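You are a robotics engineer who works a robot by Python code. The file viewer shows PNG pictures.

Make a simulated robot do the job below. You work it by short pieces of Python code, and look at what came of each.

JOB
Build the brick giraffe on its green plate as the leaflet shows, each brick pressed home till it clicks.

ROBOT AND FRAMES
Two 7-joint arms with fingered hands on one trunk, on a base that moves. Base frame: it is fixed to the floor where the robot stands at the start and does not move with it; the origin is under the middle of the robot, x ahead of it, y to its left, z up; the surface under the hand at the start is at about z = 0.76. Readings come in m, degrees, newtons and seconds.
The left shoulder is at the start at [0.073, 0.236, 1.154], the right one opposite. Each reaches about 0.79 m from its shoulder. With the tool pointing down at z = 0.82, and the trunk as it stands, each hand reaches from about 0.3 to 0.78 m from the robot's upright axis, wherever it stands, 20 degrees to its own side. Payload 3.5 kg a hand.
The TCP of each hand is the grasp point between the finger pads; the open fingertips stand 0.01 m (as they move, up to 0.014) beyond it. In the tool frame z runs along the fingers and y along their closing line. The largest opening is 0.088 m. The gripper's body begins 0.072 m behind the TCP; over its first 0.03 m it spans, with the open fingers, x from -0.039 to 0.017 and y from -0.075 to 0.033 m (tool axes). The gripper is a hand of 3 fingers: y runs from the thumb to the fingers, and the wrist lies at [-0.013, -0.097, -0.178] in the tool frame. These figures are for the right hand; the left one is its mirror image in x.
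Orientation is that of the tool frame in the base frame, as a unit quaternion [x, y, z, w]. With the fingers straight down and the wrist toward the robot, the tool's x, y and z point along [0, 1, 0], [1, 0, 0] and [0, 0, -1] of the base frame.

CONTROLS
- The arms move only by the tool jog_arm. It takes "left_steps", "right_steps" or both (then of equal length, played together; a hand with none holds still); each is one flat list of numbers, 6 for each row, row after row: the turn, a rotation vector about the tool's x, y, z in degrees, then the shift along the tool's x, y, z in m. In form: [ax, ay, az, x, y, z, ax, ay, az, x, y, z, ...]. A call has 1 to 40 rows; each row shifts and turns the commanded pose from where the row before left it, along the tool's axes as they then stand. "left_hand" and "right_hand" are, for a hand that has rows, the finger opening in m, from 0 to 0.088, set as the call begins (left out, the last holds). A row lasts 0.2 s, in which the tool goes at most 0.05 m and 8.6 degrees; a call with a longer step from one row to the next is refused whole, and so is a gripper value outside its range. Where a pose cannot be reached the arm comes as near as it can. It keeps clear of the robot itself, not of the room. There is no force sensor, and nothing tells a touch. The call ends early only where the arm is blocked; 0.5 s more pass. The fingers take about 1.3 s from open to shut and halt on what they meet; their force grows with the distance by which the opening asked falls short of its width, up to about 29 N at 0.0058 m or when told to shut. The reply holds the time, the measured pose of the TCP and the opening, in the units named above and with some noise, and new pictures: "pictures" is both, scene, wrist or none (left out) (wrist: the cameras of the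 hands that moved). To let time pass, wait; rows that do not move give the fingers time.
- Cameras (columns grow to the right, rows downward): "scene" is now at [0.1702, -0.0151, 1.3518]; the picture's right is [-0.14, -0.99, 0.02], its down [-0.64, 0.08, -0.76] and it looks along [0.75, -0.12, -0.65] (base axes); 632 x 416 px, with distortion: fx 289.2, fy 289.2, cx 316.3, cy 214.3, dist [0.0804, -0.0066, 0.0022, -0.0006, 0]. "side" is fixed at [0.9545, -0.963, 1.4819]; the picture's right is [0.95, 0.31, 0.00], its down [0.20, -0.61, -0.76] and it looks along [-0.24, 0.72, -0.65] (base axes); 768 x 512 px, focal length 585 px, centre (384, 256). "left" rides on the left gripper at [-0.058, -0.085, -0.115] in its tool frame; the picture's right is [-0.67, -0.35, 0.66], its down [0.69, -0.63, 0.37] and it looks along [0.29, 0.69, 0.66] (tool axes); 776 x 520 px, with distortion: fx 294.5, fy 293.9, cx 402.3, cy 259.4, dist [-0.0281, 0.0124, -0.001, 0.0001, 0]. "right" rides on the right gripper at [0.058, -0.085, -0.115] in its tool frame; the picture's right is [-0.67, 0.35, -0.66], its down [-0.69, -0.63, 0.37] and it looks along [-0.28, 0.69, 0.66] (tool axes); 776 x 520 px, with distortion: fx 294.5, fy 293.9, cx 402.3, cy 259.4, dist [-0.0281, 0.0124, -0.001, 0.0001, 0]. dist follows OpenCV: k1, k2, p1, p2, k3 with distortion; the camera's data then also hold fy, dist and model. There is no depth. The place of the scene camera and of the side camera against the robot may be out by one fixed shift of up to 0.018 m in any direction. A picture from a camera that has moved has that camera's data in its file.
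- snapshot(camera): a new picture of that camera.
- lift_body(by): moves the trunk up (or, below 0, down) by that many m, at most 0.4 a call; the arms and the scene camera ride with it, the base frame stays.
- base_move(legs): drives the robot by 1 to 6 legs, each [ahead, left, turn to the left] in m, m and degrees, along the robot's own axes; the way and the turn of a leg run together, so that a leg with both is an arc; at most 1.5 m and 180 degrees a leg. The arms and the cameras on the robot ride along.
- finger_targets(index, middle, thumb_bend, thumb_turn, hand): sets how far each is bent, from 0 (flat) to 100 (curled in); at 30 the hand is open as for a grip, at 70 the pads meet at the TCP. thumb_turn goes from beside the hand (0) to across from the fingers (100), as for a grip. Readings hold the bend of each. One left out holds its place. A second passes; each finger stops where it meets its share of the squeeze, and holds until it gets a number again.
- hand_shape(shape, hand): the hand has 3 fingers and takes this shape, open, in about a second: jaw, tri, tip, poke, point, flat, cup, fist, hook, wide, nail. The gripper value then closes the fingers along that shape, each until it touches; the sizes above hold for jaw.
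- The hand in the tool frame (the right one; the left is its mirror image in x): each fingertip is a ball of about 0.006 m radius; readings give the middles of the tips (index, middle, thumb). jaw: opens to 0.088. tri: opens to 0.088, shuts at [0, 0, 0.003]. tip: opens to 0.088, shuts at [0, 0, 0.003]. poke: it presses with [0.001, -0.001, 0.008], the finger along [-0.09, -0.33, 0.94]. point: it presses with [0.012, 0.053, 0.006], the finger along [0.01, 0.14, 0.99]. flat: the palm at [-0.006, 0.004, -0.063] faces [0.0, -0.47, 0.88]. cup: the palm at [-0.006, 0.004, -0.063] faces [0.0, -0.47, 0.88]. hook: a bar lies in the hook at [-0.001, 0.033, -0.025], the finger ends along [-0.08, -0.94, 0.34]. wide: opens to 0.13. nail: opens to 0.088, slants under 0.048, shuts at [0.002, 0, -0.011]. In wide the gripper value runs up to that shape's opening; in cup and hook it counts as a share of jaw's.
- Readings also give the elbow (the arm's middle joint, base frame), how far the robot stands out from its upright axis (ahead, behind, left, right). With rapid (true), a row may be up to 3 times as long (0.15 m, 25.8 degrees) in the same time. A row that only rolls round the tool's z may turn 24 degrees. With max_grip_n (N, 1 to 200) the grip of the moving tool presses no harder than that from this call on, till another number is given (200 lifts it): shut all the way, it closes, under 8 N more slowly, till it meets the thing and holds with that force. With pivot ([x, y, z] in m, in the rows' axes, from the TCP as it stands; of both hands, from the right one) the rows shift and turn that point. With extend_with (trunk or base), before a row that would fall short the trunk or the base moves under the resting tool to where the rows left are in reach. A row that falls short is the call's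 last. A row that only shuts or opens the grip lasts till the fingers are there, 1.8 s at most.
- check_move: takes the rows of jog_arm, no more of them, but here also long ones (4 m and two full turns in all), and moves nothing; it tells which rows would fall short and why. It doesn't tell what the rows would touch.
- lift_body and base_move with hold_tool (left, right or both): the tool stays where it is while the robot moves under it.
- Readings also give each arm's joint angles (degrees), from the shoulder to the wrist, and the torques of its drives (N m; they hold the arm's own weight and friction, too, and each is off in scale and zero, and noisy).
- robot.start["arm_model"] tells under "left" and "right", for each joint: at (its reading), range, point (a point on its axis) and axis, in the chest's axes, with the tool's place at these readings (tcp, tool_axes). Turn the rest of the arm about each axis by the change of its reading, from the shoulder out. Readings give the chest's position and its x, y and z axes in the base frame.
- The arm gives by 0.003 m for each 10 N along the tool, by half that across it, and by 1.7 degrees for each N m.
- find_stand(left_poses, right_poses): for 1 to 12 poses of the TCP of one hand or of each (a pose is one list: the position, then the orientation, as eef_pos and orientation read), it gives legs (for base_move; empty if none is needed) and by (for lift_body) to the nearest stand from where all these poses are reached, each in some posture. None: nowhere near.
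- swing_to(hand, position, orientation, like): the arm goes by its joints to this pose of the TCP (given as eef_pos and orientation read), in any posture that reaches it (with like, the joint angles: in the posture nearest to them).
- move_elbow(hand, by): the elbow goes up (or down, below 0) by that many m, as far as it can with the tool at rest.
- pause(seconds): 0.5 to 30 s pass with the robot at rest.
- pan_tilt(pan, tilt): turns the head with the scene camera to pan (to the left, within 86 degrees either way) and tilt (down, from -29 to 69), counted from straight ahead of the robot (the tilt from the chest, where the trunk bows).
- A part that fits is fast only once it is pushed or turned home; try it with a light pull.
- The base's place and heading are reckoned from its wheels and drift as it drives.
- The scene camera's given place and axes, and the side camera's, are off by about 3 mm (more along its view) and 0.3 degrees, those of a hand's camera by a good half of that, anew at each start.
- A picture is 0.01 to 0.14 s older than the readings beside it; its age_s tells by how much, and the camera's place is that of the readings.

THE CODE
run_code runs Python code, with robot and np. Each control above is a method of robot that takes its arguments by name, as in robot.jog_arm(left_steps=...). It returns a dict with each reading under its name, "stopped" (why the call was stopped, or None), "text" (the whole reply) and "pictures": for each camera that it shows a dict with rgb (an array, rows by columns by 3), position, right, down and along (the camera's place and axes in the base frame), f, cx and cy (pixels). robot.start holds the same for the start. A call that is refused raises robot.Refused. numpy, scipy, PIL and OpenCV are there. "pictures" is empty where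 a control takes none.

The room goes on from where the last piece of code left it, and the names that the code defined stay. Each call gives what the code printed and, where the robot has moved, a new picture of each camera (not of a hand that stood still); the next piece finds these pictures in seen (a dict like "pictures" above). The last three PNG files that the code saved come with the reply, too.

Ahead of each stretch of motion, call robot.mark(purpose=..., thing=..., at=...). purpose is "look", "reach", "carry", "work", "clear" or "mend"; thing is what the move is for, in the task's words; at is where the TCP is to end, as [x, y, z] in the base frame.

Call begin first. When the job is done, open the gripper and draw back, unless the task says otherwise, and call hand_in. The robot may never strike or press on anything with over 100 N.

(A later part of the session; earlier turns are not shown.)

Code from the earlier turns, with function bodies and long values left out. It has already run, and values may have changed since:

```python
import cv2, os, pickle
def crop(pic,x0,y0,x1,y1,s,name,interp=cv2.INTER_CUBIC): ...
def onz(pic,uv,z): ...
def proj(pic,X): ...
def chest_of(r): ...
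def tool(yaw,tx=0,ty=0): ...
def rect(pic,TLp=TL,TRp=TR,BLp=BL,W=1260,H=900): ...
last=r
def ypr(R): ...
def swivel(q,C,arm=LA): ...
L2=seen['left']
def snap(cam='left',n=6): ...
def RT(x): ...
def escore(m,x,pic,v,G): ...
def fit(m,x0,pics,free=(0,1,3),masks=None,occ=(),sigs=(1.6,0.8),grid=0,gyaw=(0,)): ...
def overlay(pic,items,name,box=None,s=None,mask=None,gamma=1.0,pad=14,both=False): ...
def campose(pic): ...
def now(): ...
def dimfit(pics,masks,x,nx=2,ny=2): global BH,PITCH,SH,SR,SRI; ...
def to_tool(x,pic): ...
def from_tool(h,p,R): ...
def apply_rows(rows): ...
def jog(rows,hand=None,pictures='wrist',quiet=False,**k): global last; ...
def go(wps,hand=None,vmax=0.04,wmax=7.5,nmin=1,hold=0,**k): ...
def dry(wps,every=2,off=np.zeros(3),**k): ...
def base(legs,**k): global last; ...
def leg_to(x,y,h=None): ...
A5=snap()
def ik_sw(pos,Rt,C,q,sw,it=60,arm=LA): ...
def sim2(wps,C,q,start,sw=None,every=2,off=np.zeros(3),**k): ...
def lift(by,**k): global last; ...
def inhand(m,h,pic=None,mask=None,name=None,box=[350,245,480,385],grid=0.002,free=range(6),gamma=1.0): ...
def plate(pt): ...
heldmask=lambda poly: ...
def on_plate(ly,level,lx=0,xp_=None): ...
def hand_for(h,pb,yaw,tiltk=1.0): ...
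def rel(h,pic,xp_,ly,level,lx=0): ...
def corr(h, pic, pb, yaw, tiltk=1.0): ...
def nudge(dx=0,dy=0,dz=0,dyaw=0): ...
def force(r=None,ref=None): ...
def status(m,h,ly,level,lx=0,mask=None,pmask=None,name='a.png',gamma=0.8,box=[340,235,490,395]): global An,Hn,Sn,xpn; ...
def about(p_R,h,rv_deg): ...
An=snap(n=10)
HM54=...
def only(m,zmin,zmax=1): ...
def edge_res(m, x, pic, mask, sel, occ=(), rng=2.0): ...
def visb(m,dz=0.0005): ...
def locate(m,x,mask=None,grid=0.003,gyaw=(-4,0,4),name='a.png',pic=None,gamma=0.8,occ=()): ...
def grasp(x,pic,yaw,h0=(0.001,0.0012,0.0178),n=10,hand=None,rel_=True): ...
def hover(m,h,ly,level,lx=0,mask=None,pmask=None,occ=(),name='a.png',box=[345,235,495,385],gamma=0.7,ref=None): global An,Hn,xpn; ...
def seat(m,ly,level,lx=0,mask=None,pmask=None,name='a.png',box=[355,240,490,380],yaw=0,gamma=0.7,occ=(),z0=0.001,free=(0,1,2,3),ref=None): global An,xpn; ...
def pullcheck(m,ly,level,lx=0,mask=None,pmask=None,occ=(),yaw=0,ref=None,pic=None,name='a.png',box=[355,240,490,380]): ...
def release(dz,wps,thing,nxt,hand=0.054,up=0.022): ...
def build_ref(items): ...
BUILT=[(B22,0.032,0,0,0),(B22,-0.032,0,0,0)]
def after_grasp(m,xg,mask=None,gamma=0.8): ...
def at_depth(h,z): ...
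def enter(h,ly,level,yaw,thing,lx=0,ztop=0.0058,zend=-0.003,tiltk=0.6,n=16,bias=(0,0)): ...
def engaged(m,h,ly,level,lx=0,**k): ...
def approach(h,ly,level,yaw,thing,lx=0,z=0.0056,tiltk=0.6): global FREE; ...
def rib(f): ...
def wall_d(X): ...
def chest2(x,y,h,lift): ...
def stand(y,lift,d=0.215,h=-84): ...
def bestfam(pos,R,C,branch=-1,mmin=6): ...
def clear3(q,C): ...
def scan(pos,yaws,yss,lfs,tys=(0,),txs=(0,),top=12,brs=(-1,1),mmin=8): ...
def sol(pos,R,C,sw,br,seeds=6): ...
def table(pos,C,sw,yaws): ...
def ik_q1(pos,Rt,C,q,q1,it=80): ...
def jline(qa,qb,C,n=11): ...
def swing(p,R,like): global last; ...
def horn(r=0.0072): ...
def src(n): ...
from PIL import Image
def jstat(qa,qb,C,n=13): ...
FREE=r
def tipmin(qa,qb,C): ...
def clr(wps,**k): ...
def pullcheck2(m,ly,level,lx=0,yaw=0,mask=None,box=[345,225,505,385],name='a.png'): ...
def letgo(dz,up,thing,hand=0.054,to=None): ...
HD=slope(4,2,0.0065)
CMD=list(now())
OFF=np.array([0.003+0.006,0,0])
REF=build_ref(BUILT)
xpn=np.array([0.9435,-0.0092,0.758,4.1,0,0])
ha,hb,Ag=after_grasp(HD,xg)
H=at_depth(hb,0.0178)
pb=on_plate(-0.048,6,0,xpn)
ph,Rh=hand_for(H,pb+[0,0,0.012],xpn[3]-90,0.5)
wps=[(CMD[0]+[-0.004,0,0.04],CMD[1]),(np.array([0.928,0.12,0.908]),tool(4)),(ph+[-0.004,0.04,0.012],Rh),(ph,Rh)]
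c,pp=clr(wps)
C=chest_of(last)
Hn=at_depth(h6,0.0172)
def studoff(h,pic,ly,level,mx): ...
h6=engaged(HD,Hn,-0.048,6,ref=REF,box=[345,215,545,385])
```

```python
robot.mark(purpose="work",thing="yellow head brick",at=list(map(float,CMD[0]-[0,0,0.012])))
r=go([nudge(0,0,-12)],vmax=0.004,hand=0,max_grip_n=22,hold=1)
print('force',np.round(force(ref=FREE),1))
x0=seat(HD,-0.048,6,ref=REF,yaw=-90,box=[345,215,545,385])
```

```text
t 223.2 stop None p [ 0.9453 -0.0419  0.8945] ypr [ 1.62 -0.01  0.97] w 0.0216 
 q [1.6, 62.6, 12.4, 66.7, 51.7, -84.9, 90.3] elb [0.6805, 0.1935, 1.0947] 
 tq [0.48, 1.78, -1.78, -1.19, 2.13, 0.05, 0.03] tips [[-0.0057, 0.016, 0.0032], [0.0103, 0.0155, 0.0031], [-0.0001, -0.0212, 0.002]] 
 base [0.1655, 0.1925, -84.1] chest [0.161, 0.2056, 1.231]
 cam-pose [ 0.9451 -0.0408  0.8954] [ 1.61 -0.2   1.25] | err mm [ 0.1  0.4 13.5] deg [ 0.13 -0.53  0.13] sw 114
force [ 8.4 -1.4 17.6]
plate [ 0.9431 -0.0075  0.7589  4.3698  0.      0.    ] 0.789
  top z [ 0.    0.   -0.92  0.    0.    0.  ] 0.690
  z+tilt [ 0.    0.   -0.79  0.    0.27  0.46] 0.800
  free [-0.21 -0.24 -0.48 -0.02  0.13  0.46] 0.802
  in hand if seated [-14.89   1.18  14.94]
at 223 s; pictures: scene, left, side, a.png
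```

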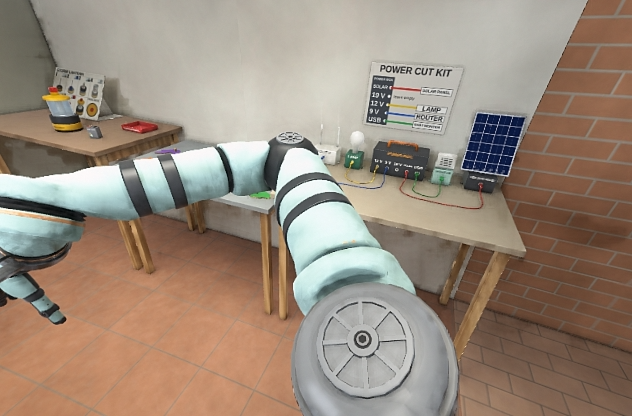

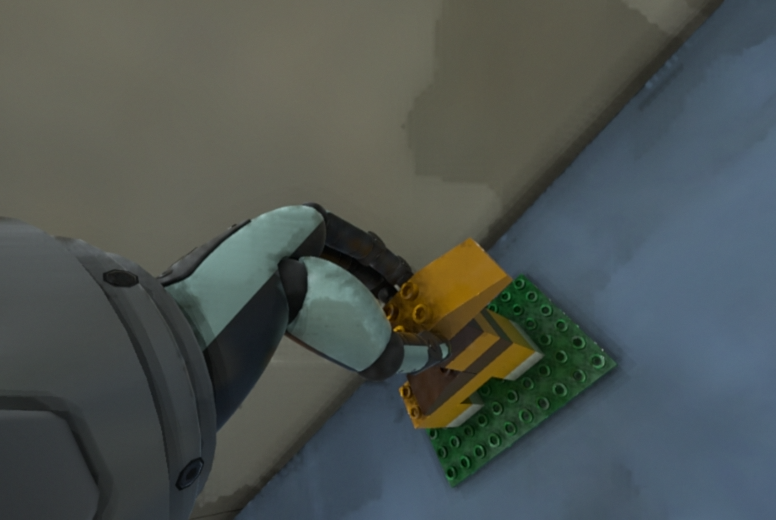

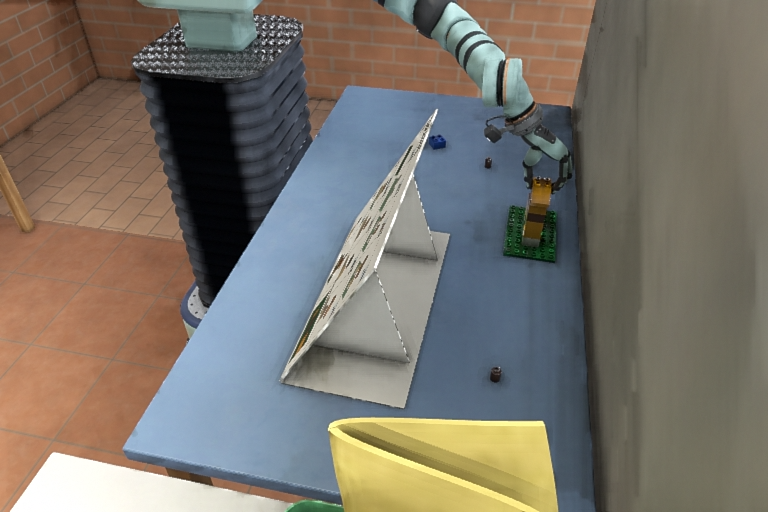

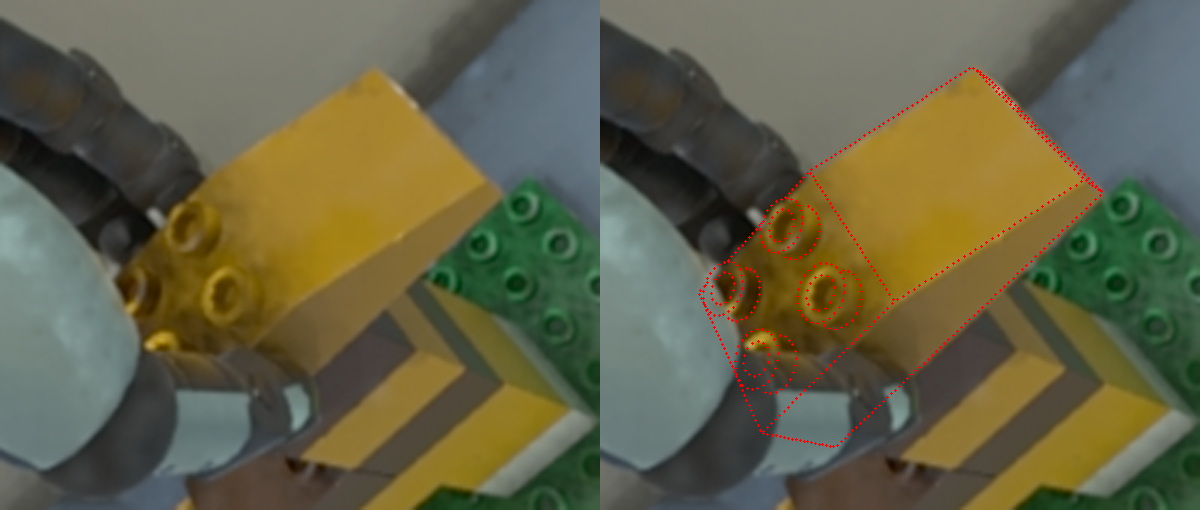

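```python
robot.mark(purpose="work",thing="yellow head brick",at=list(map(float,CMD[0]+[0,0,0.0165])))
r=go([nudge(0,0,16.5)],vmax=0.006,hand=0,max_grip_n=14)
print('force',np.round(force(ref=FREE),1))
xq=pullcheck2(HD,-0.048,6,yaw=-90,box=[345,215,545,385])
```

```text
t 224.5 stop None p [ 0.9459 -0.0412  0.8968] ypr [1.62 0.39 1.22] w 0.0232 
 q [0.8, 63.1, 13.4, 68.1, 53.0, -86.5, 90.7] elb [0.6804, 0.1946, 1.0993] 
 tq [5.61, 14.22, 3.93, 0.86, -0.34, 0.08, 0.14] tips [[-0.0035, 0.0176, 0.0031], [0.0089, 0.0157, 0.0036], [-0.0016, -0.0223, 0.0029]] 
 base [0.1654, 0.1925, -84.1] chest [0.1648, 0.2034, 1.2309]
 cam-pose [ 0.9474 -0.0396  0.8983] [1.57 0.34 1.29] | err mm [ 2.3  1.6 -0. ] deg [0.16 0.01 0.09] sw 114
force [ 2.  -1.6 -2.3]
plate rose mm 0.8 [ 0.9444 -0.008   0.7598  4.2455  0.1957 -0.6989] 0.780 brick rose 1.4
  top z [ 0.   0.  -0.8  0.   0.   0. ] 0.654
  z+tilt [ 0.    0.   -0.7   0.    0.4  -0.19] 0.766
at 224 s; pictures: scene, right, left, side, a.png
```

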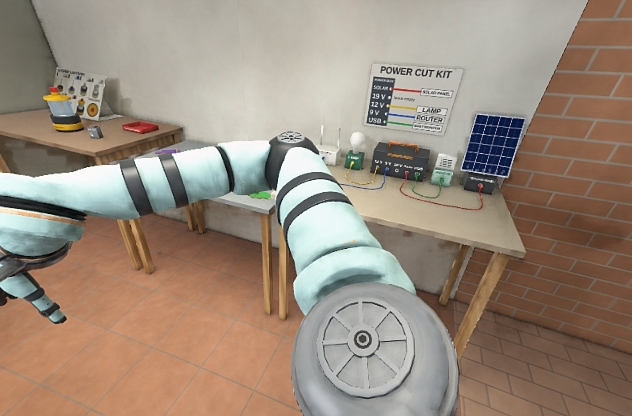

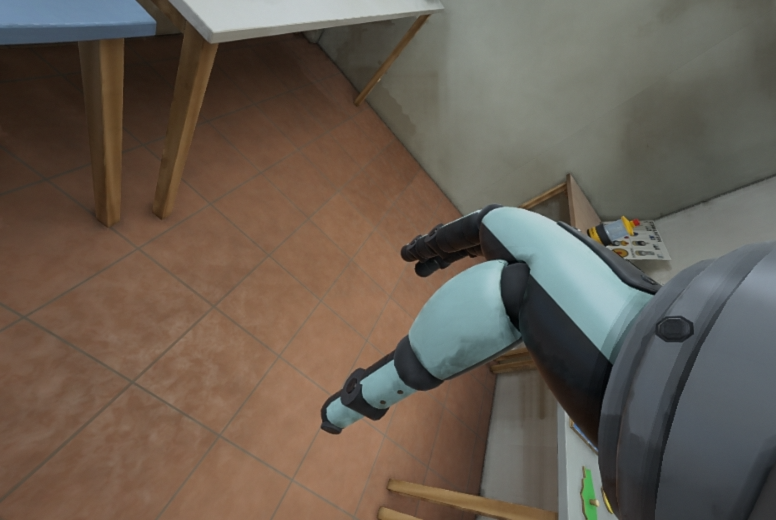

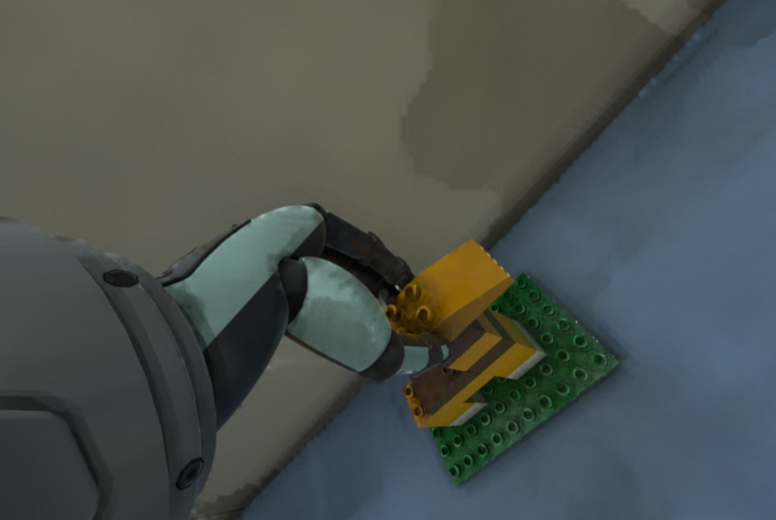

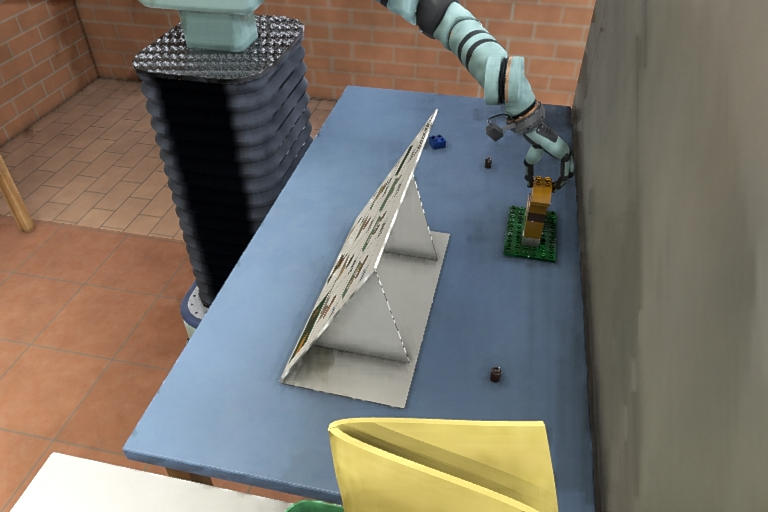

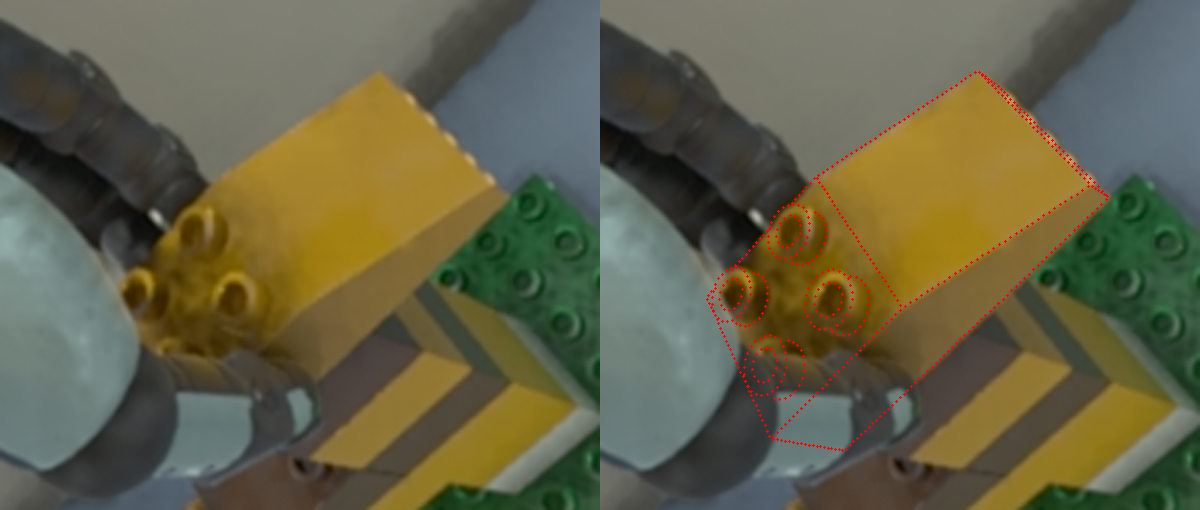

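```python
BUILT.append((HD,-0.048,6,-90,0));REF=build_ref(BUILT)
xpn=np.array([0.9435,-0.008,0.7585,4.3,0,0]);xp=xpn.copy()
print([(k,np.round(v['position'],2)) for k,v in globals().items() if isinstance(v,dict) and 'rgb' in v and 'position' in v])
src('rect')
```

```text
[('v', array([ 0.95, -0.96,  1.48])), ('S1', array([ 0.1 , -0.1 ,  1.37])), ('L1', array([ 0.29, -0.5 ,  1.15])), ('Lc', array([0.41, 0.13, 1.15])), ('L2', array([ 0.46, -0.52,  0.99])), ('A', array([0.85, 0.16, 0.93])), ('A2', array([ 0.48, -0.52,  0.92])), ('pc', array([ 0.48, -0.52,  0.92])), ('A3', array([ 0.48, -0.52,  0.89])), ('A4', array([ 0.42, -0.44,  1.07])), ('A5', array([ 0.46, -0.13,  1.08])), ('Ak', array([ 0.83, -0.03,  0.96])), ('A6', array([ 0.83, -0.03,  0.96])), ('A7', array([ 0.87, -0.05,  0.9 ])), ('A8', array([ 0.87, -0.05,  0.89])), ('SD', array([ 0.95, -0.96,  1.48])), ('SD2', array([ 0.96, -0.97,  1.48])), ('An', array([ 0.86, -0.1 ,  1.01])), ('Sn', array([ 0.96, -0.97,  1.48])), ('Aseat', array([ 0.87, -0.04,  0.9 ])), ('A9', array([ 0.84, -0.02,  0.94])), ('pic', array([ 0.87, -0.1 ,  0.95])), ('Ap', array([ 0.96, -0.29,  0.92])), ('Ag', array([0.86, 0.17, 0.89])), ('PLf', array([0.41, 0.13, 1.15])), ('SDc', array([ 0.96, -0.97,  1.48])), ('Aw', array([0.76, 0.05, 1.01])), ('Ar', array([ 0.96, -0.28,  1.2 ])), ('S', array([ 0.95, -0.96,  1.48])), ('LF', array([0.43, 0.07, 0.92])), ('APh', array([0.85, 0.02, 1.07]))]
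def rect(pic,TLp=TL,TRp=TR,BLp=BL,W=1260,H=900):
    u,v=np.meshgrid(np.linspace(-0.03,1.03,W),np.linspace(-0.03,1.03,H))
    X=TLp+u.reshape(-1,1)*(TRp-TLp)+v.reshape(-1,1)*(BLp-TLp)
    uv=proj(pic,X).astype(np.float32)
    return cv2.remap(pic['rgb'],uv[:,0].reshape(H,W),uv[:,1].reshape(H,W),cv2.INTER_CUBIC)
at 224 s; pictures: none, as the robot has not moved
```

```python
im=rect(A5,W=1680,H=1200);Image.fromarray(im).save('a.png')
im2=rect(L2,W=2100,H=1500);Image.fromarray(im2[980:1500,:]).save('b.png')
im3=rect(A5,W=3360,H=2400);Image.fromarray(im3[1620:2400,0:1200]).save('c.png')
```

```text
code8:10: RuntimeWarning: overflow encountered in cast
  uv=proj(pic,X).astype(np.float32)
at 224 s; pictures: a.png, c.png
```

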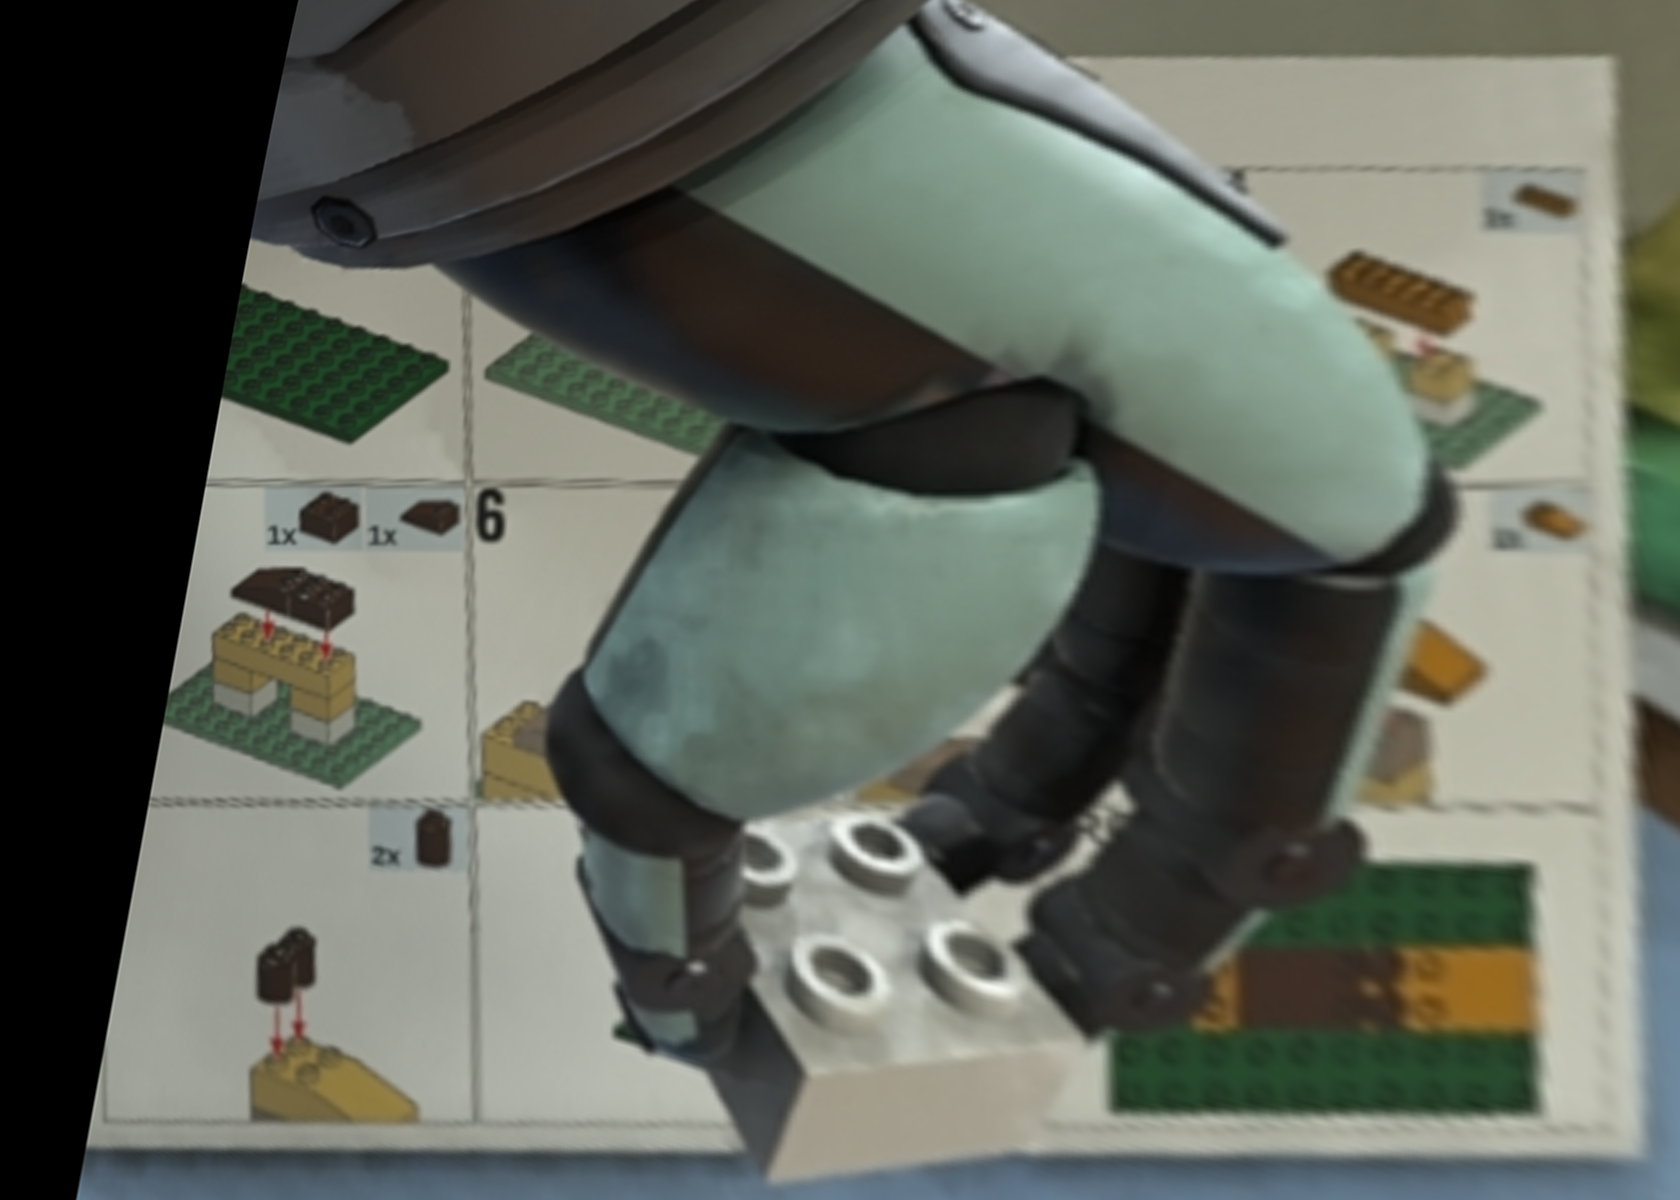

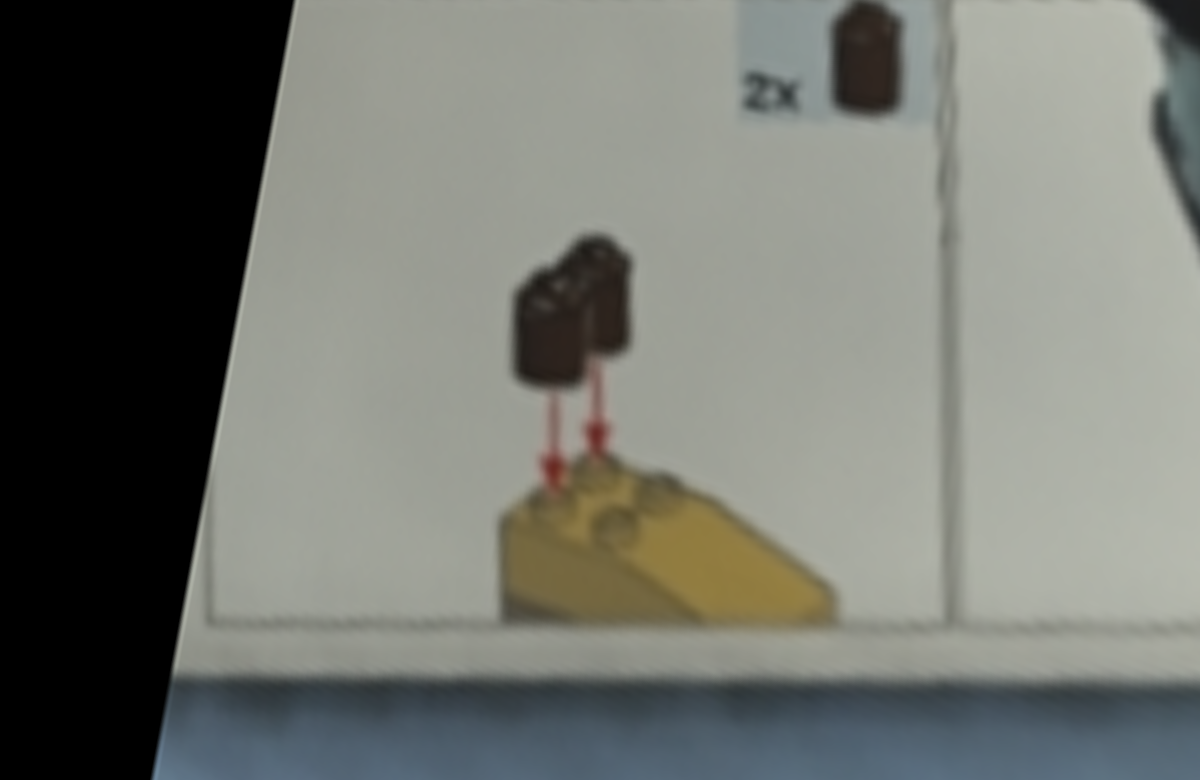

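```python
xh1=np.array([0.8155,0.212,0.758,0,0,0])
for yaw in (4,-20):
    Rg=tool(yaw);pg=xh1[:3]-Rg@np.array([0.0023,0.0015,0.016])
    wps=[(CMD[0]+[0,0,0.03],CMD[1]),(np.array([0.90,0.05,0.915]),tool(yaw/2)),(pg+[0.006,-0.012,0.055],Rg),(pg+[0,0,0.028],Rg),(pg,Rg)]
    q=dry(wps,off=OFF);print(swivel(q[-1],chest_of(last)))
```

```text
[ 0.945 -0.041  0.898] [  1.  63.  13.  68.  53. -86.  91.] e0.0000 elb [0.68 0.2  1.1 ] clr [0.071 0.03 ]
[ 0.932 -0.015  0.925] [ -9.  65.  20.  79.  58. -92.  95.] e0.0000 elb [0.68 0.24 1.11] clr [0.075 0.04 ]
[0.898 0.054 0.914] [-28.  60.  29.  95.  58. -90. 100.] e0.0000 elb [0.66 0.31 1.11] clr [0.063 0.066]
[0.863 0.119 0.89 ] [-41.  52.  33. 105.  53. -86. 101.] e0.0000 elb [0.62 0.37 1.11] clr [0.102 0.094]
[0.831 0.177 0.851] [-48.  43.  32. 109.  44. -77.  99.] e0.0000 elb [0.58 0.41 1.11] clr [0.157 0.12 ]
[0.814 0.21  0.788] [-47.  37.  26. 102.  32. -66.  97.] e0.0000 elb [0.55 0.42 1.08] clr [0.193 0.133]
[0.814 0.21  0.774] [-46.  36.  24. 100.  30. -64.  96.] e0.0000 elb [0.55 0.42 1.07] clr [0.195 0.133]
11 ['every row is in reach', 'left fingertips at the last pose, as now bent (base frame): [[0.832, 0.207, 0.771], [0.83, 0.22, 0.771], [0.792, 0.207, 0.771]]']
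94.7338837509466
[ 0.945 -0.041  0.898] [  1.  63.  13.  68.  53. -86.  91.] e0.0000 elb [0.68 0.2  1.1 ] clr [0.071 0.03 ]
[ 0.934 -0.018  0.926] [-10.  65.  20.  79.  58. -87.  89.] e0.0000 elb [0.68 0.24 1.11] clr [0.072 0.039]
[0.899 0.052 0.915] [-32.  60.  31.  94.  58. -79.  84.] e0.0000 elb [0.66 0.33 1.12] clr [0.068 0.067]
[0.864 0.117 0.891] [-45.  52.  35. 104.  54. -69.  78.] e0.0000 elb [0.62 0.39 1.12] clr [0.123 0.096]
[0.831 0.177 0.852] [-53.  42.  34. 107.  47. -56.  68.] e0.0000 elb [0.57 0.43 1.12] clr [0.189 0.123]
[0.813 0.21  0.788] [-51.  36.  28.  99.  38. -43.  60.] e0.0000 elb [0.54 0.44 1.09] clr [0.229 0.137]
[0.813 0.21  0.774] [-50.  35.  27.  97.  37. -41.  59.] e0.0000 elb [0.54 0.43 1.09] clr [0.23  0.137]
11 ['every row is in reach', 'left fingertips at the last pose, as now bent (base frame): [[0.828, 0.201, 0.771], [0.832, 0.213, 0.771], [0.792, 0.217, 0.771]]']
90.67498457265131
at 224 s; pictures: scene, side
```

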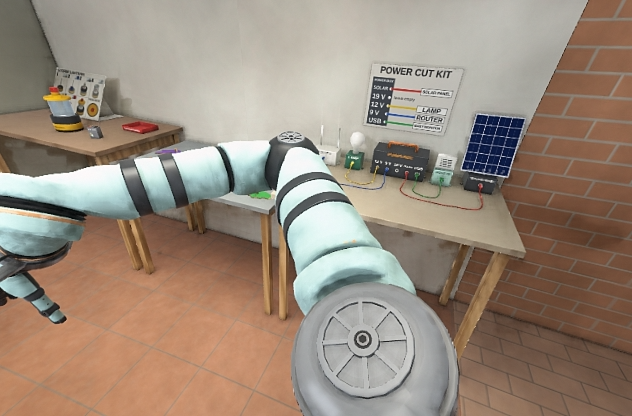

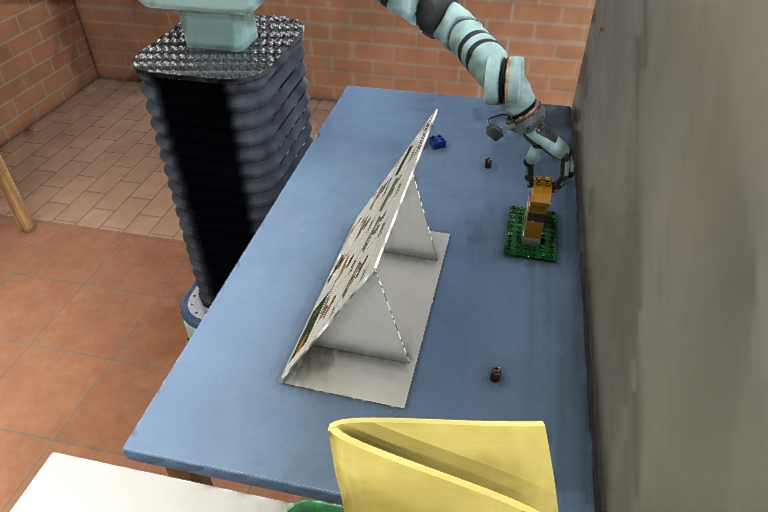

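```python
Rg=tool(4);pg=xh1[:3]-Rg@np.array([0.0023,0.0015,0.016])
wps=[(np.array([0.90,0.05,0.915]),tool(3)),(pg+[0.006,-0.012,0.055],Rg),(pg+[0,0,0.028],Rg)]
r=release(2.3,wps,"yellow head brick","brown round brick (horn)",hand=0.052,up=0.031)
A=snap(n=12)
for r_ in (0.0070,0.0074,0.0078):
    x,sc=fit(horn(r_),xh1,A,masks=HM54,free=(0,1),grid=0.005,sigs=(1.3,0.7));print(r_,x[:3],sc)
    x2,sc=fit(horn(r_),x,A,masks=HM54,free=(0,1,2),sigs=(0.7,));print('   ',x2[:3],sc)
x,sc=fit(horn(0.0074),xh1,A,masks=HM54,free=(0,1),grid=0.005,sigs=(1.3,0.7))
overlay(A,[(horn(0.0074),x)],'a.png',both=True,gamma=0.7,mask=HM54)
```

```text
cam-pose [ 0.9448 -0.0406  0.8964] [1.63 0.31 1.35] | err mm [-0.3  0.7  0.3] deg [ 0.22 -0.02  0.15] sw 114
t 229.1 stop None p [0.8144 0.2098 0.8011] ypr [ 3.73 -0.24 -0.09] w 0.052 
 q [-48.7, 36.1, 28.3, 105.1, 34.3, -67.5, 95.3] elb [0.5472, 0.424, 1.0815] 
 tq [-4.77, 6.2, 3.8, 1.04, -0.13, 0.01, 0.22] tips [[-0.005, 0.0321, 0.0031], [0.0091, 0.0325, 0.0031], [0.0002, -0.0328, 0.0021]] 
 base [0.1655, 0.1925, -84.1] chest [0.1636, 0.2054, 1.2285]
 cam-pose [0.8148 0.2097 0.8018] [ 3.62 -0.38 -0.1 ] | err mm [ 0.6  0.1 -0.2] deg [-0.07 -0.38 -0.38] sw 96
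0.007 [0.8165 0.2134 0.758 ] 0.7510219866686418
    [0.8142 0.2115 0.762 ] 0.7813125435971312
0.0074 [0.8166 0.2135 0.758 ] 0.7823543708590095
    [0.8166 0.2135 0.7578] 0.7824036562482185
0.0078 [0.8166 0.2136 0.758 ] 0.7495687690171573
    [0.8186 0.2152 0.7544] 0.7742739874228481
at 229 s; pictures: scene, left, side, a.png
```

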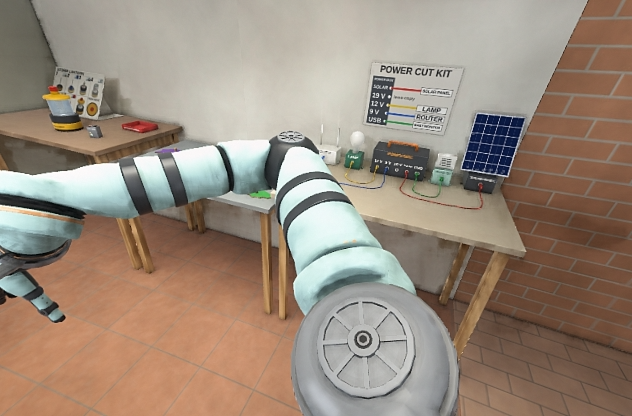

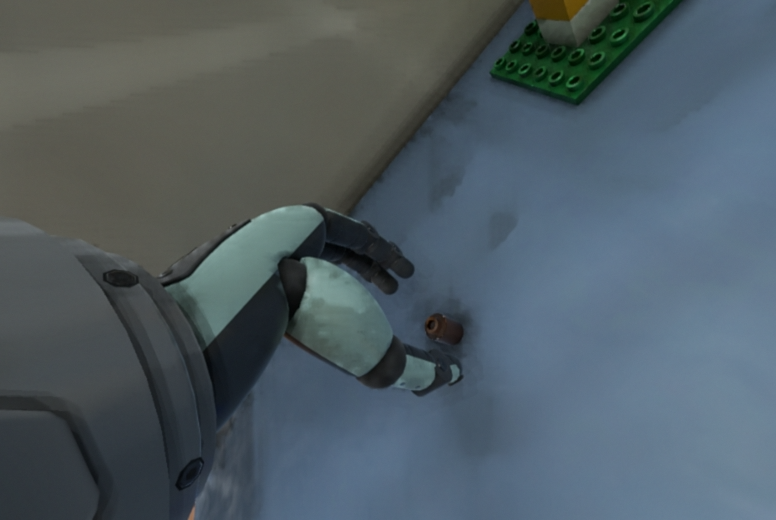

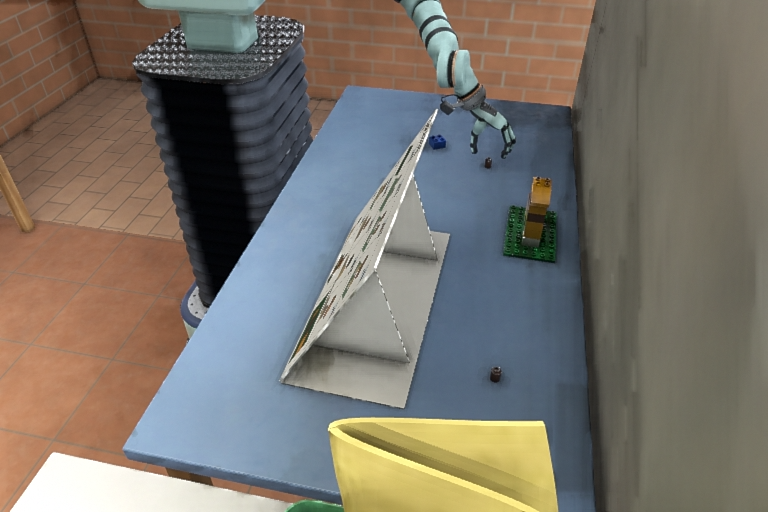

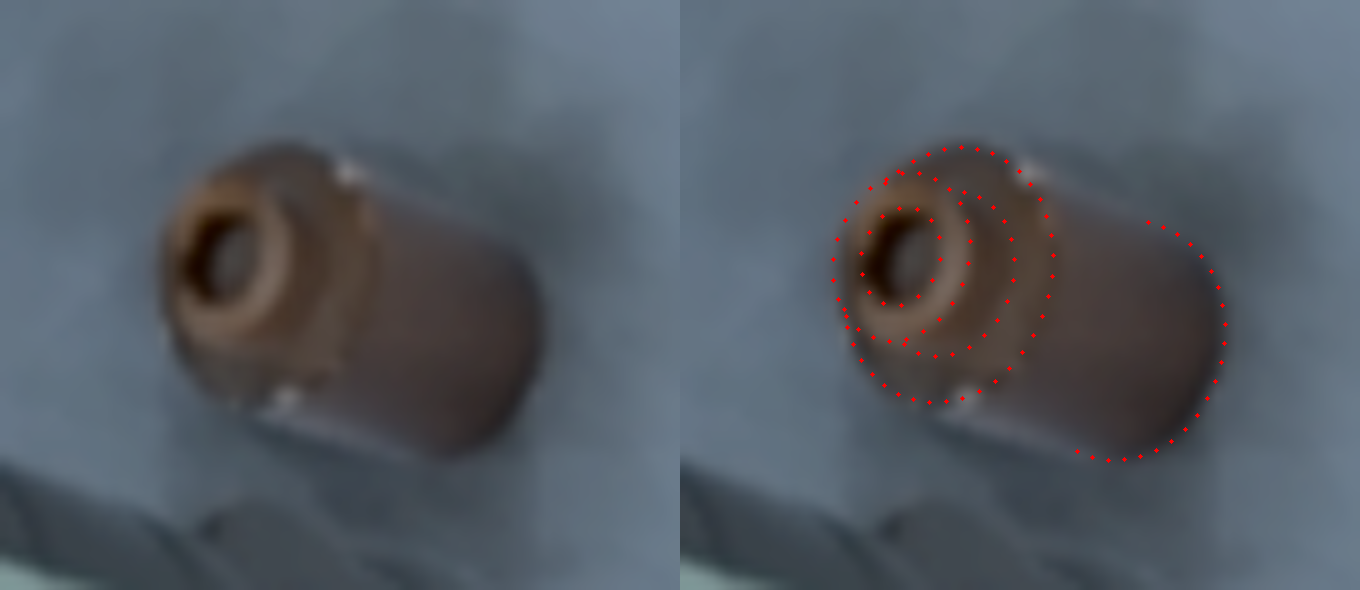

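```python
HN=horn(0.0074);xg=x.copy()
p,R=campose(A)
box=[365,245,480,410];s=8
c=cv2.resize(np.uint8(255*(A['rgb'][box[1]:box[3],box[0]:box[2]]/255.)**0.6),None,fx=s,fy=s,interpolation=cv2.INTER_CUBIC)
for t in last['left_fingertips']:
    X=p+R@np.array(t);uv=proj(A,X[None])[0];d=np.linalg.norm(X-A['position']);print(t,uv,d)
    v=(X-A['position'])/d;e1=np.cross(v,[0,0,1]);e1/=np.linalg.norm(e1);e2=np.cross(v,e1)
    for a in np.linspace(0,2*np.pi,40):
        u=(proj(A,(X+0.006*(np.cos(a)*e1+np.sin(a)*e2))[None])[0]-box[:2]+0.5)*s-0.5;cv2.circle(c,(int(u[0]),int(u[1])),1,(255,0,0),-1)
Image.fromarray(c).save('a.png')
```

```text
[-0.005, 0.0321, 0.0031] 402.5081832877375 0.17446650108258613
[0.0091, 0.0325, 0.0031] 386.7045939287316 0.1795628302294214
[0.0002, -0.0328, 0.0021] 444.294619613308 0.14067085696760376
at 229 s; pictures: a.png
```

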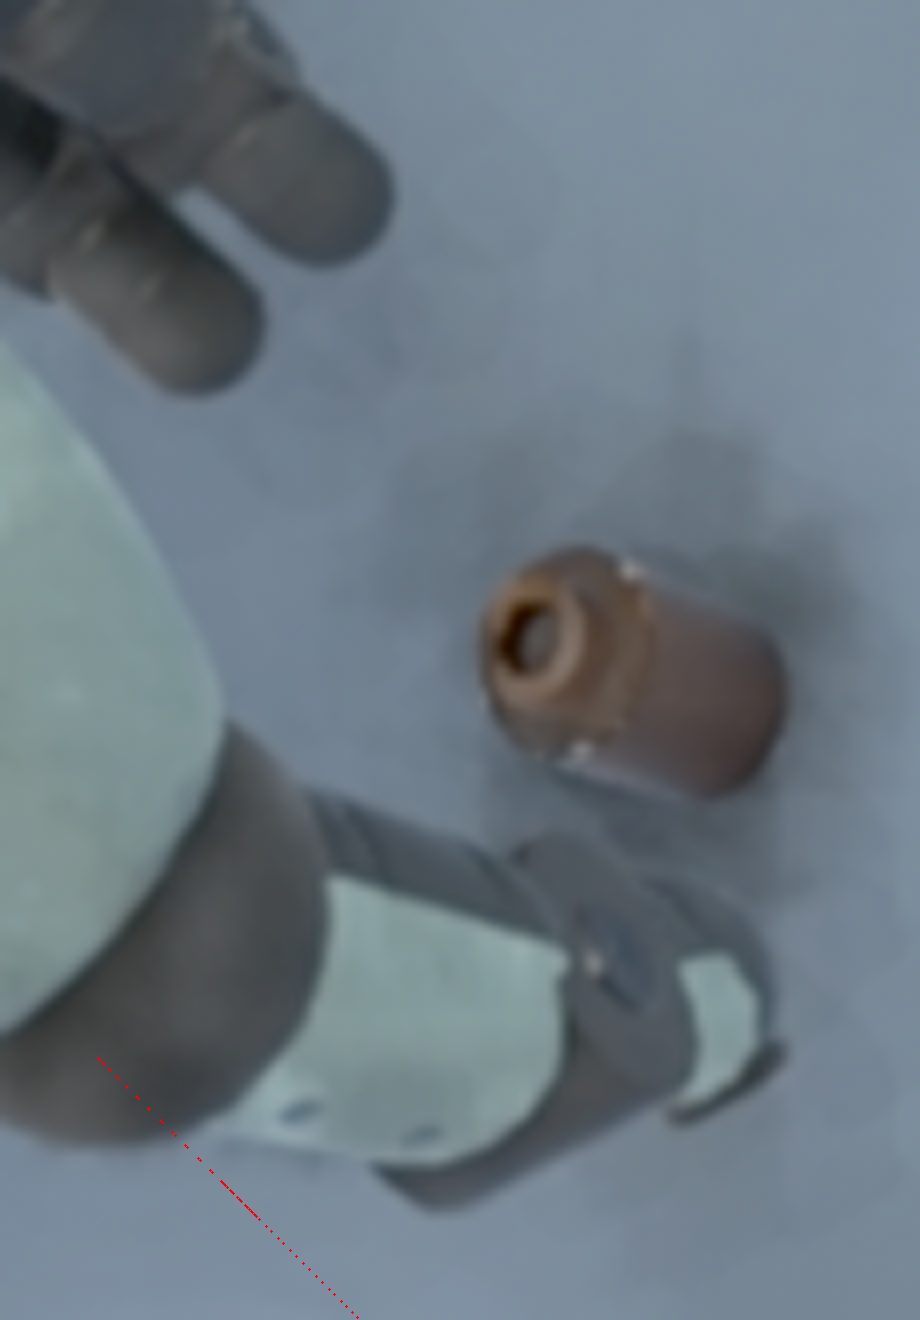

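```python
for uv,t in zip(((404.8,269.3),(388.9,285.2)),last['left_fingertips']):
    print('reading',t,'projects to',proj(A,p+R@np.array(t)))
    X=onz(A,uv,0.75);d=R.T@(X-A['position']);c0=R.T@(A['position']-p)
    for y in (0.0323,0.0347):print('  at y',y,np.round((c0+d*(y-c0[1])/d[1])*1e3,2))
```

```text
reading [-0.005, 0.0321, 0.0031] projects to [402.5082 268.9943]
  at y 0.0323 [-5.43 32.3   4.86]
  at y 0.0347 [-4.34 34.7   7.3 ]
reading [0.0091, 0.0325, 0.0031] projects to [386.7046 284.2239]
  at y 0.0323 [ 8.98 32.3   4.84]
  at y 0.0347 [10.36 34.7   7.28]
at 229 s; pictures: none, as the robot has not moved
```

```python
R=CMD[1];p_,Rm=campose(A);pt=xg[:3]-Rm@np.array([0.0023,0.0015,0.0158]);e=(p_-CMD[0])*0.7
robot.mark(purpose="reach",thing="brown round brick (horn)",at=list(map(float,pt)))
r=go([(pt-e+[0,0,0.016],R),(pt-e,R)],vmax=0.012,hand=0.034)
A2=snap(n=12);Image.fromarray(A2['rgb']).save('b.png')
crop(np.uint8(255*(A2['rgb']/255.)**0.6),365,255,480,385,8,'a.png')
```

```text
t 230.3 stop None p [0.815  0.2114 0.7738] ypr [ 3.73 -0.16 -0.17] w 0.0341 
 q [-45.9, 35.2, 25.3, 99.9, 30.0, -63.3, 95.0] elb [0.5474, 0.4174, 1.0709] 
 tq [-4.3, 6.36, 3.71, 0.93, -0.22, 0.02, 0.2] tips [[-0.0044, 0.0219, 0.0031], [0.0092, 0.0212, 0.0029], [-0.0004, -0.0245, 0.0032]] 
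 base [0.1654, 0.1925, -84.1] chest [0.1646, 0.2054, 1.2311]
 cam-pose [0.8159 0.211  0.775 ] [ 3.77 -0.43 -0.02] | err mm [ 1.3 -0.   1.1] deg [ 0.01 -0.43 -0.23] sw 96
at 230 s; pictures: scene, left, side, b.png, a.png
```

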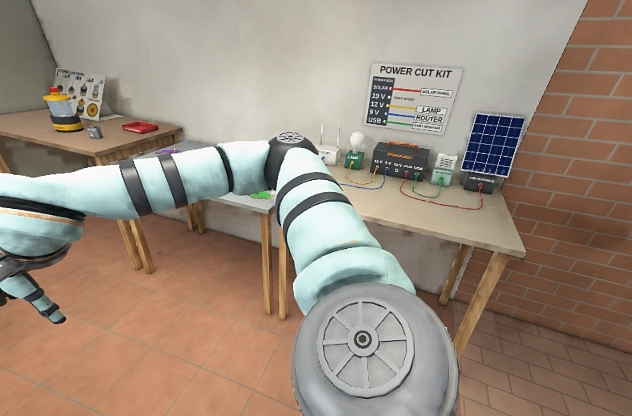

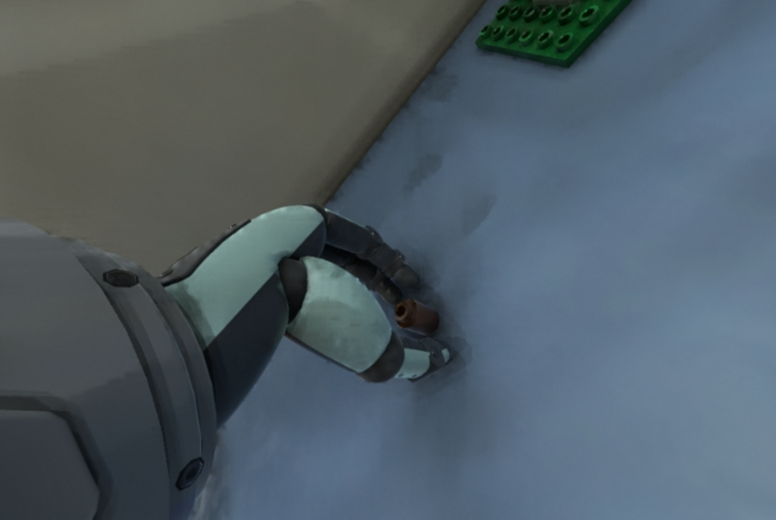

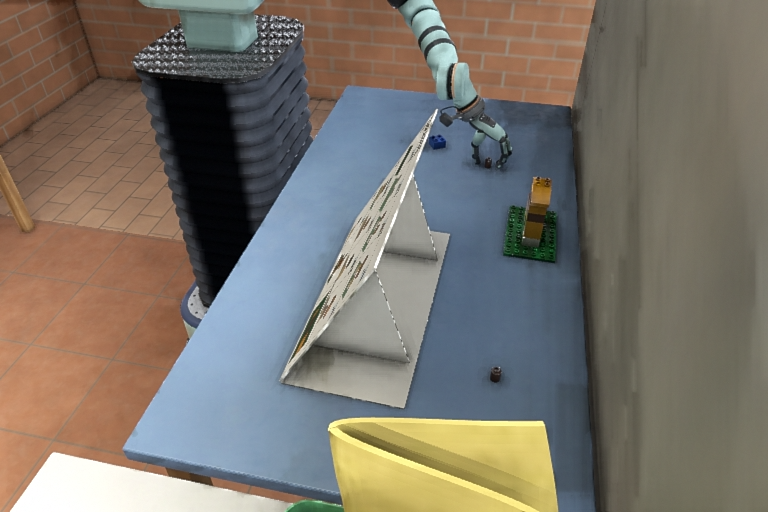

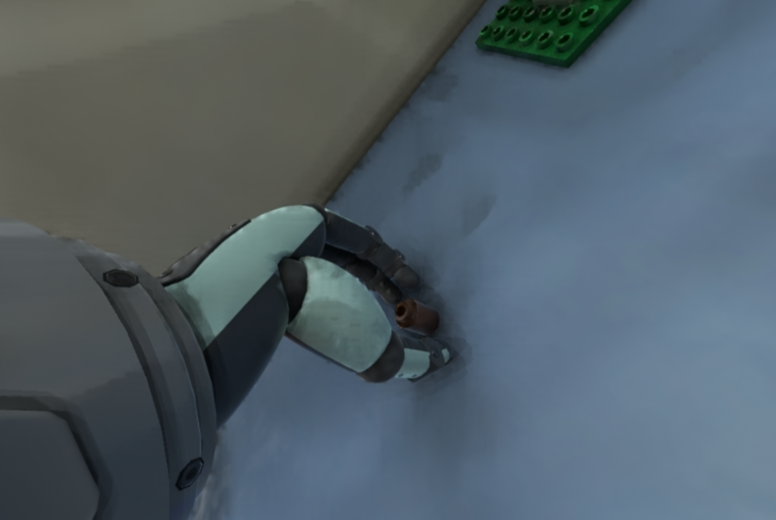

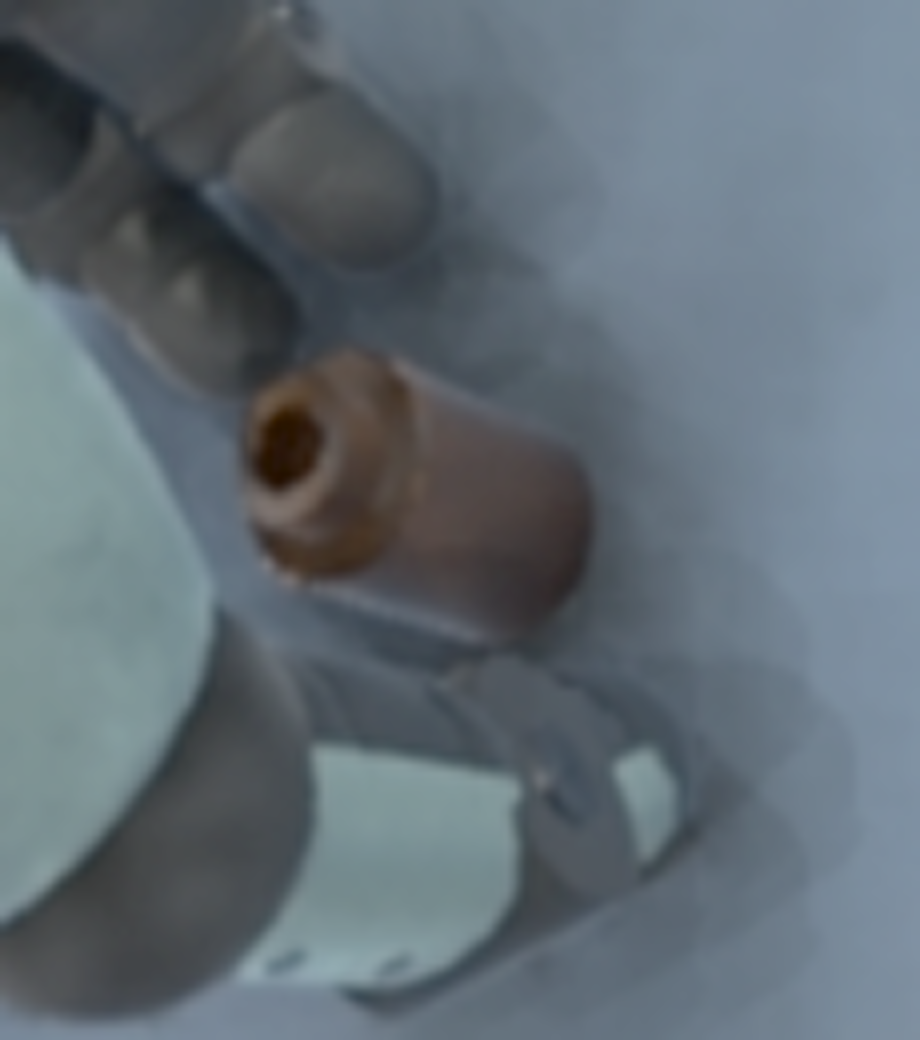

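```python
x,sc=fit(HN,xg,A2,free=(0,1),grid=0.002,sigs=(1.3,0.7));x2,sc2=fit(HN,x,A2,free=(0,1,2),sigs=(0.7,))
h_pre=to_tool(x,A2);print(np.round(h_pre[0]*1e3,2),sc,np.round(to_tool(x2,A2)[0]*1e3,2),sc2)
assert abs(h_pre[0][0]-0.0023)<0.0013 and abs(h_pre[0][1]-0.0015)<0.002
r=jog(np.zeros((1,6)),hand=0,max_grip_n=7)
Ag=snap(n=12);crop(np.uint8(255*(Ag['rgb']/255.)**0.6),365,255,480,385,8,'a.png')
```

```text
[ 2.72  2.19 17.05] 0.7626658247231759 [ 1.66  0.76 15.17] 0.7729371426322293
t 232.0 stop None p [0.8151 0.2113 0.774 ] ypr [ 3.73 -0.24 -0.09] w 0.0066 
 q [-45.9, 35.2, 25.3, 100.0, 30.0, -63.4, 95.0] elb [0.5474, 0.4174, 1.0709] 
 tq [-4.09, 6.28, 3.52, 0.79, -0.16, 0.06, 0.15] tips [[-0.005, 0.0084, 0.0041], [0.0095, 0.0104, 0.0038], [0.0003, -0.0119, 0.0031]] 
 base [0.1655, 0.1925, -84.1] chest [0.1647, 0.2054, 1.2311]
 cam-pose [0.8161 0.2109 0.7752] [ 3.76 -0.45 -0.02] | err mm [ 1.4 -0.1  1.3] deg [ 0.01 -0.45 -0.24] sw 96
at 232 s; pictures: scene, left, side, a.png
```

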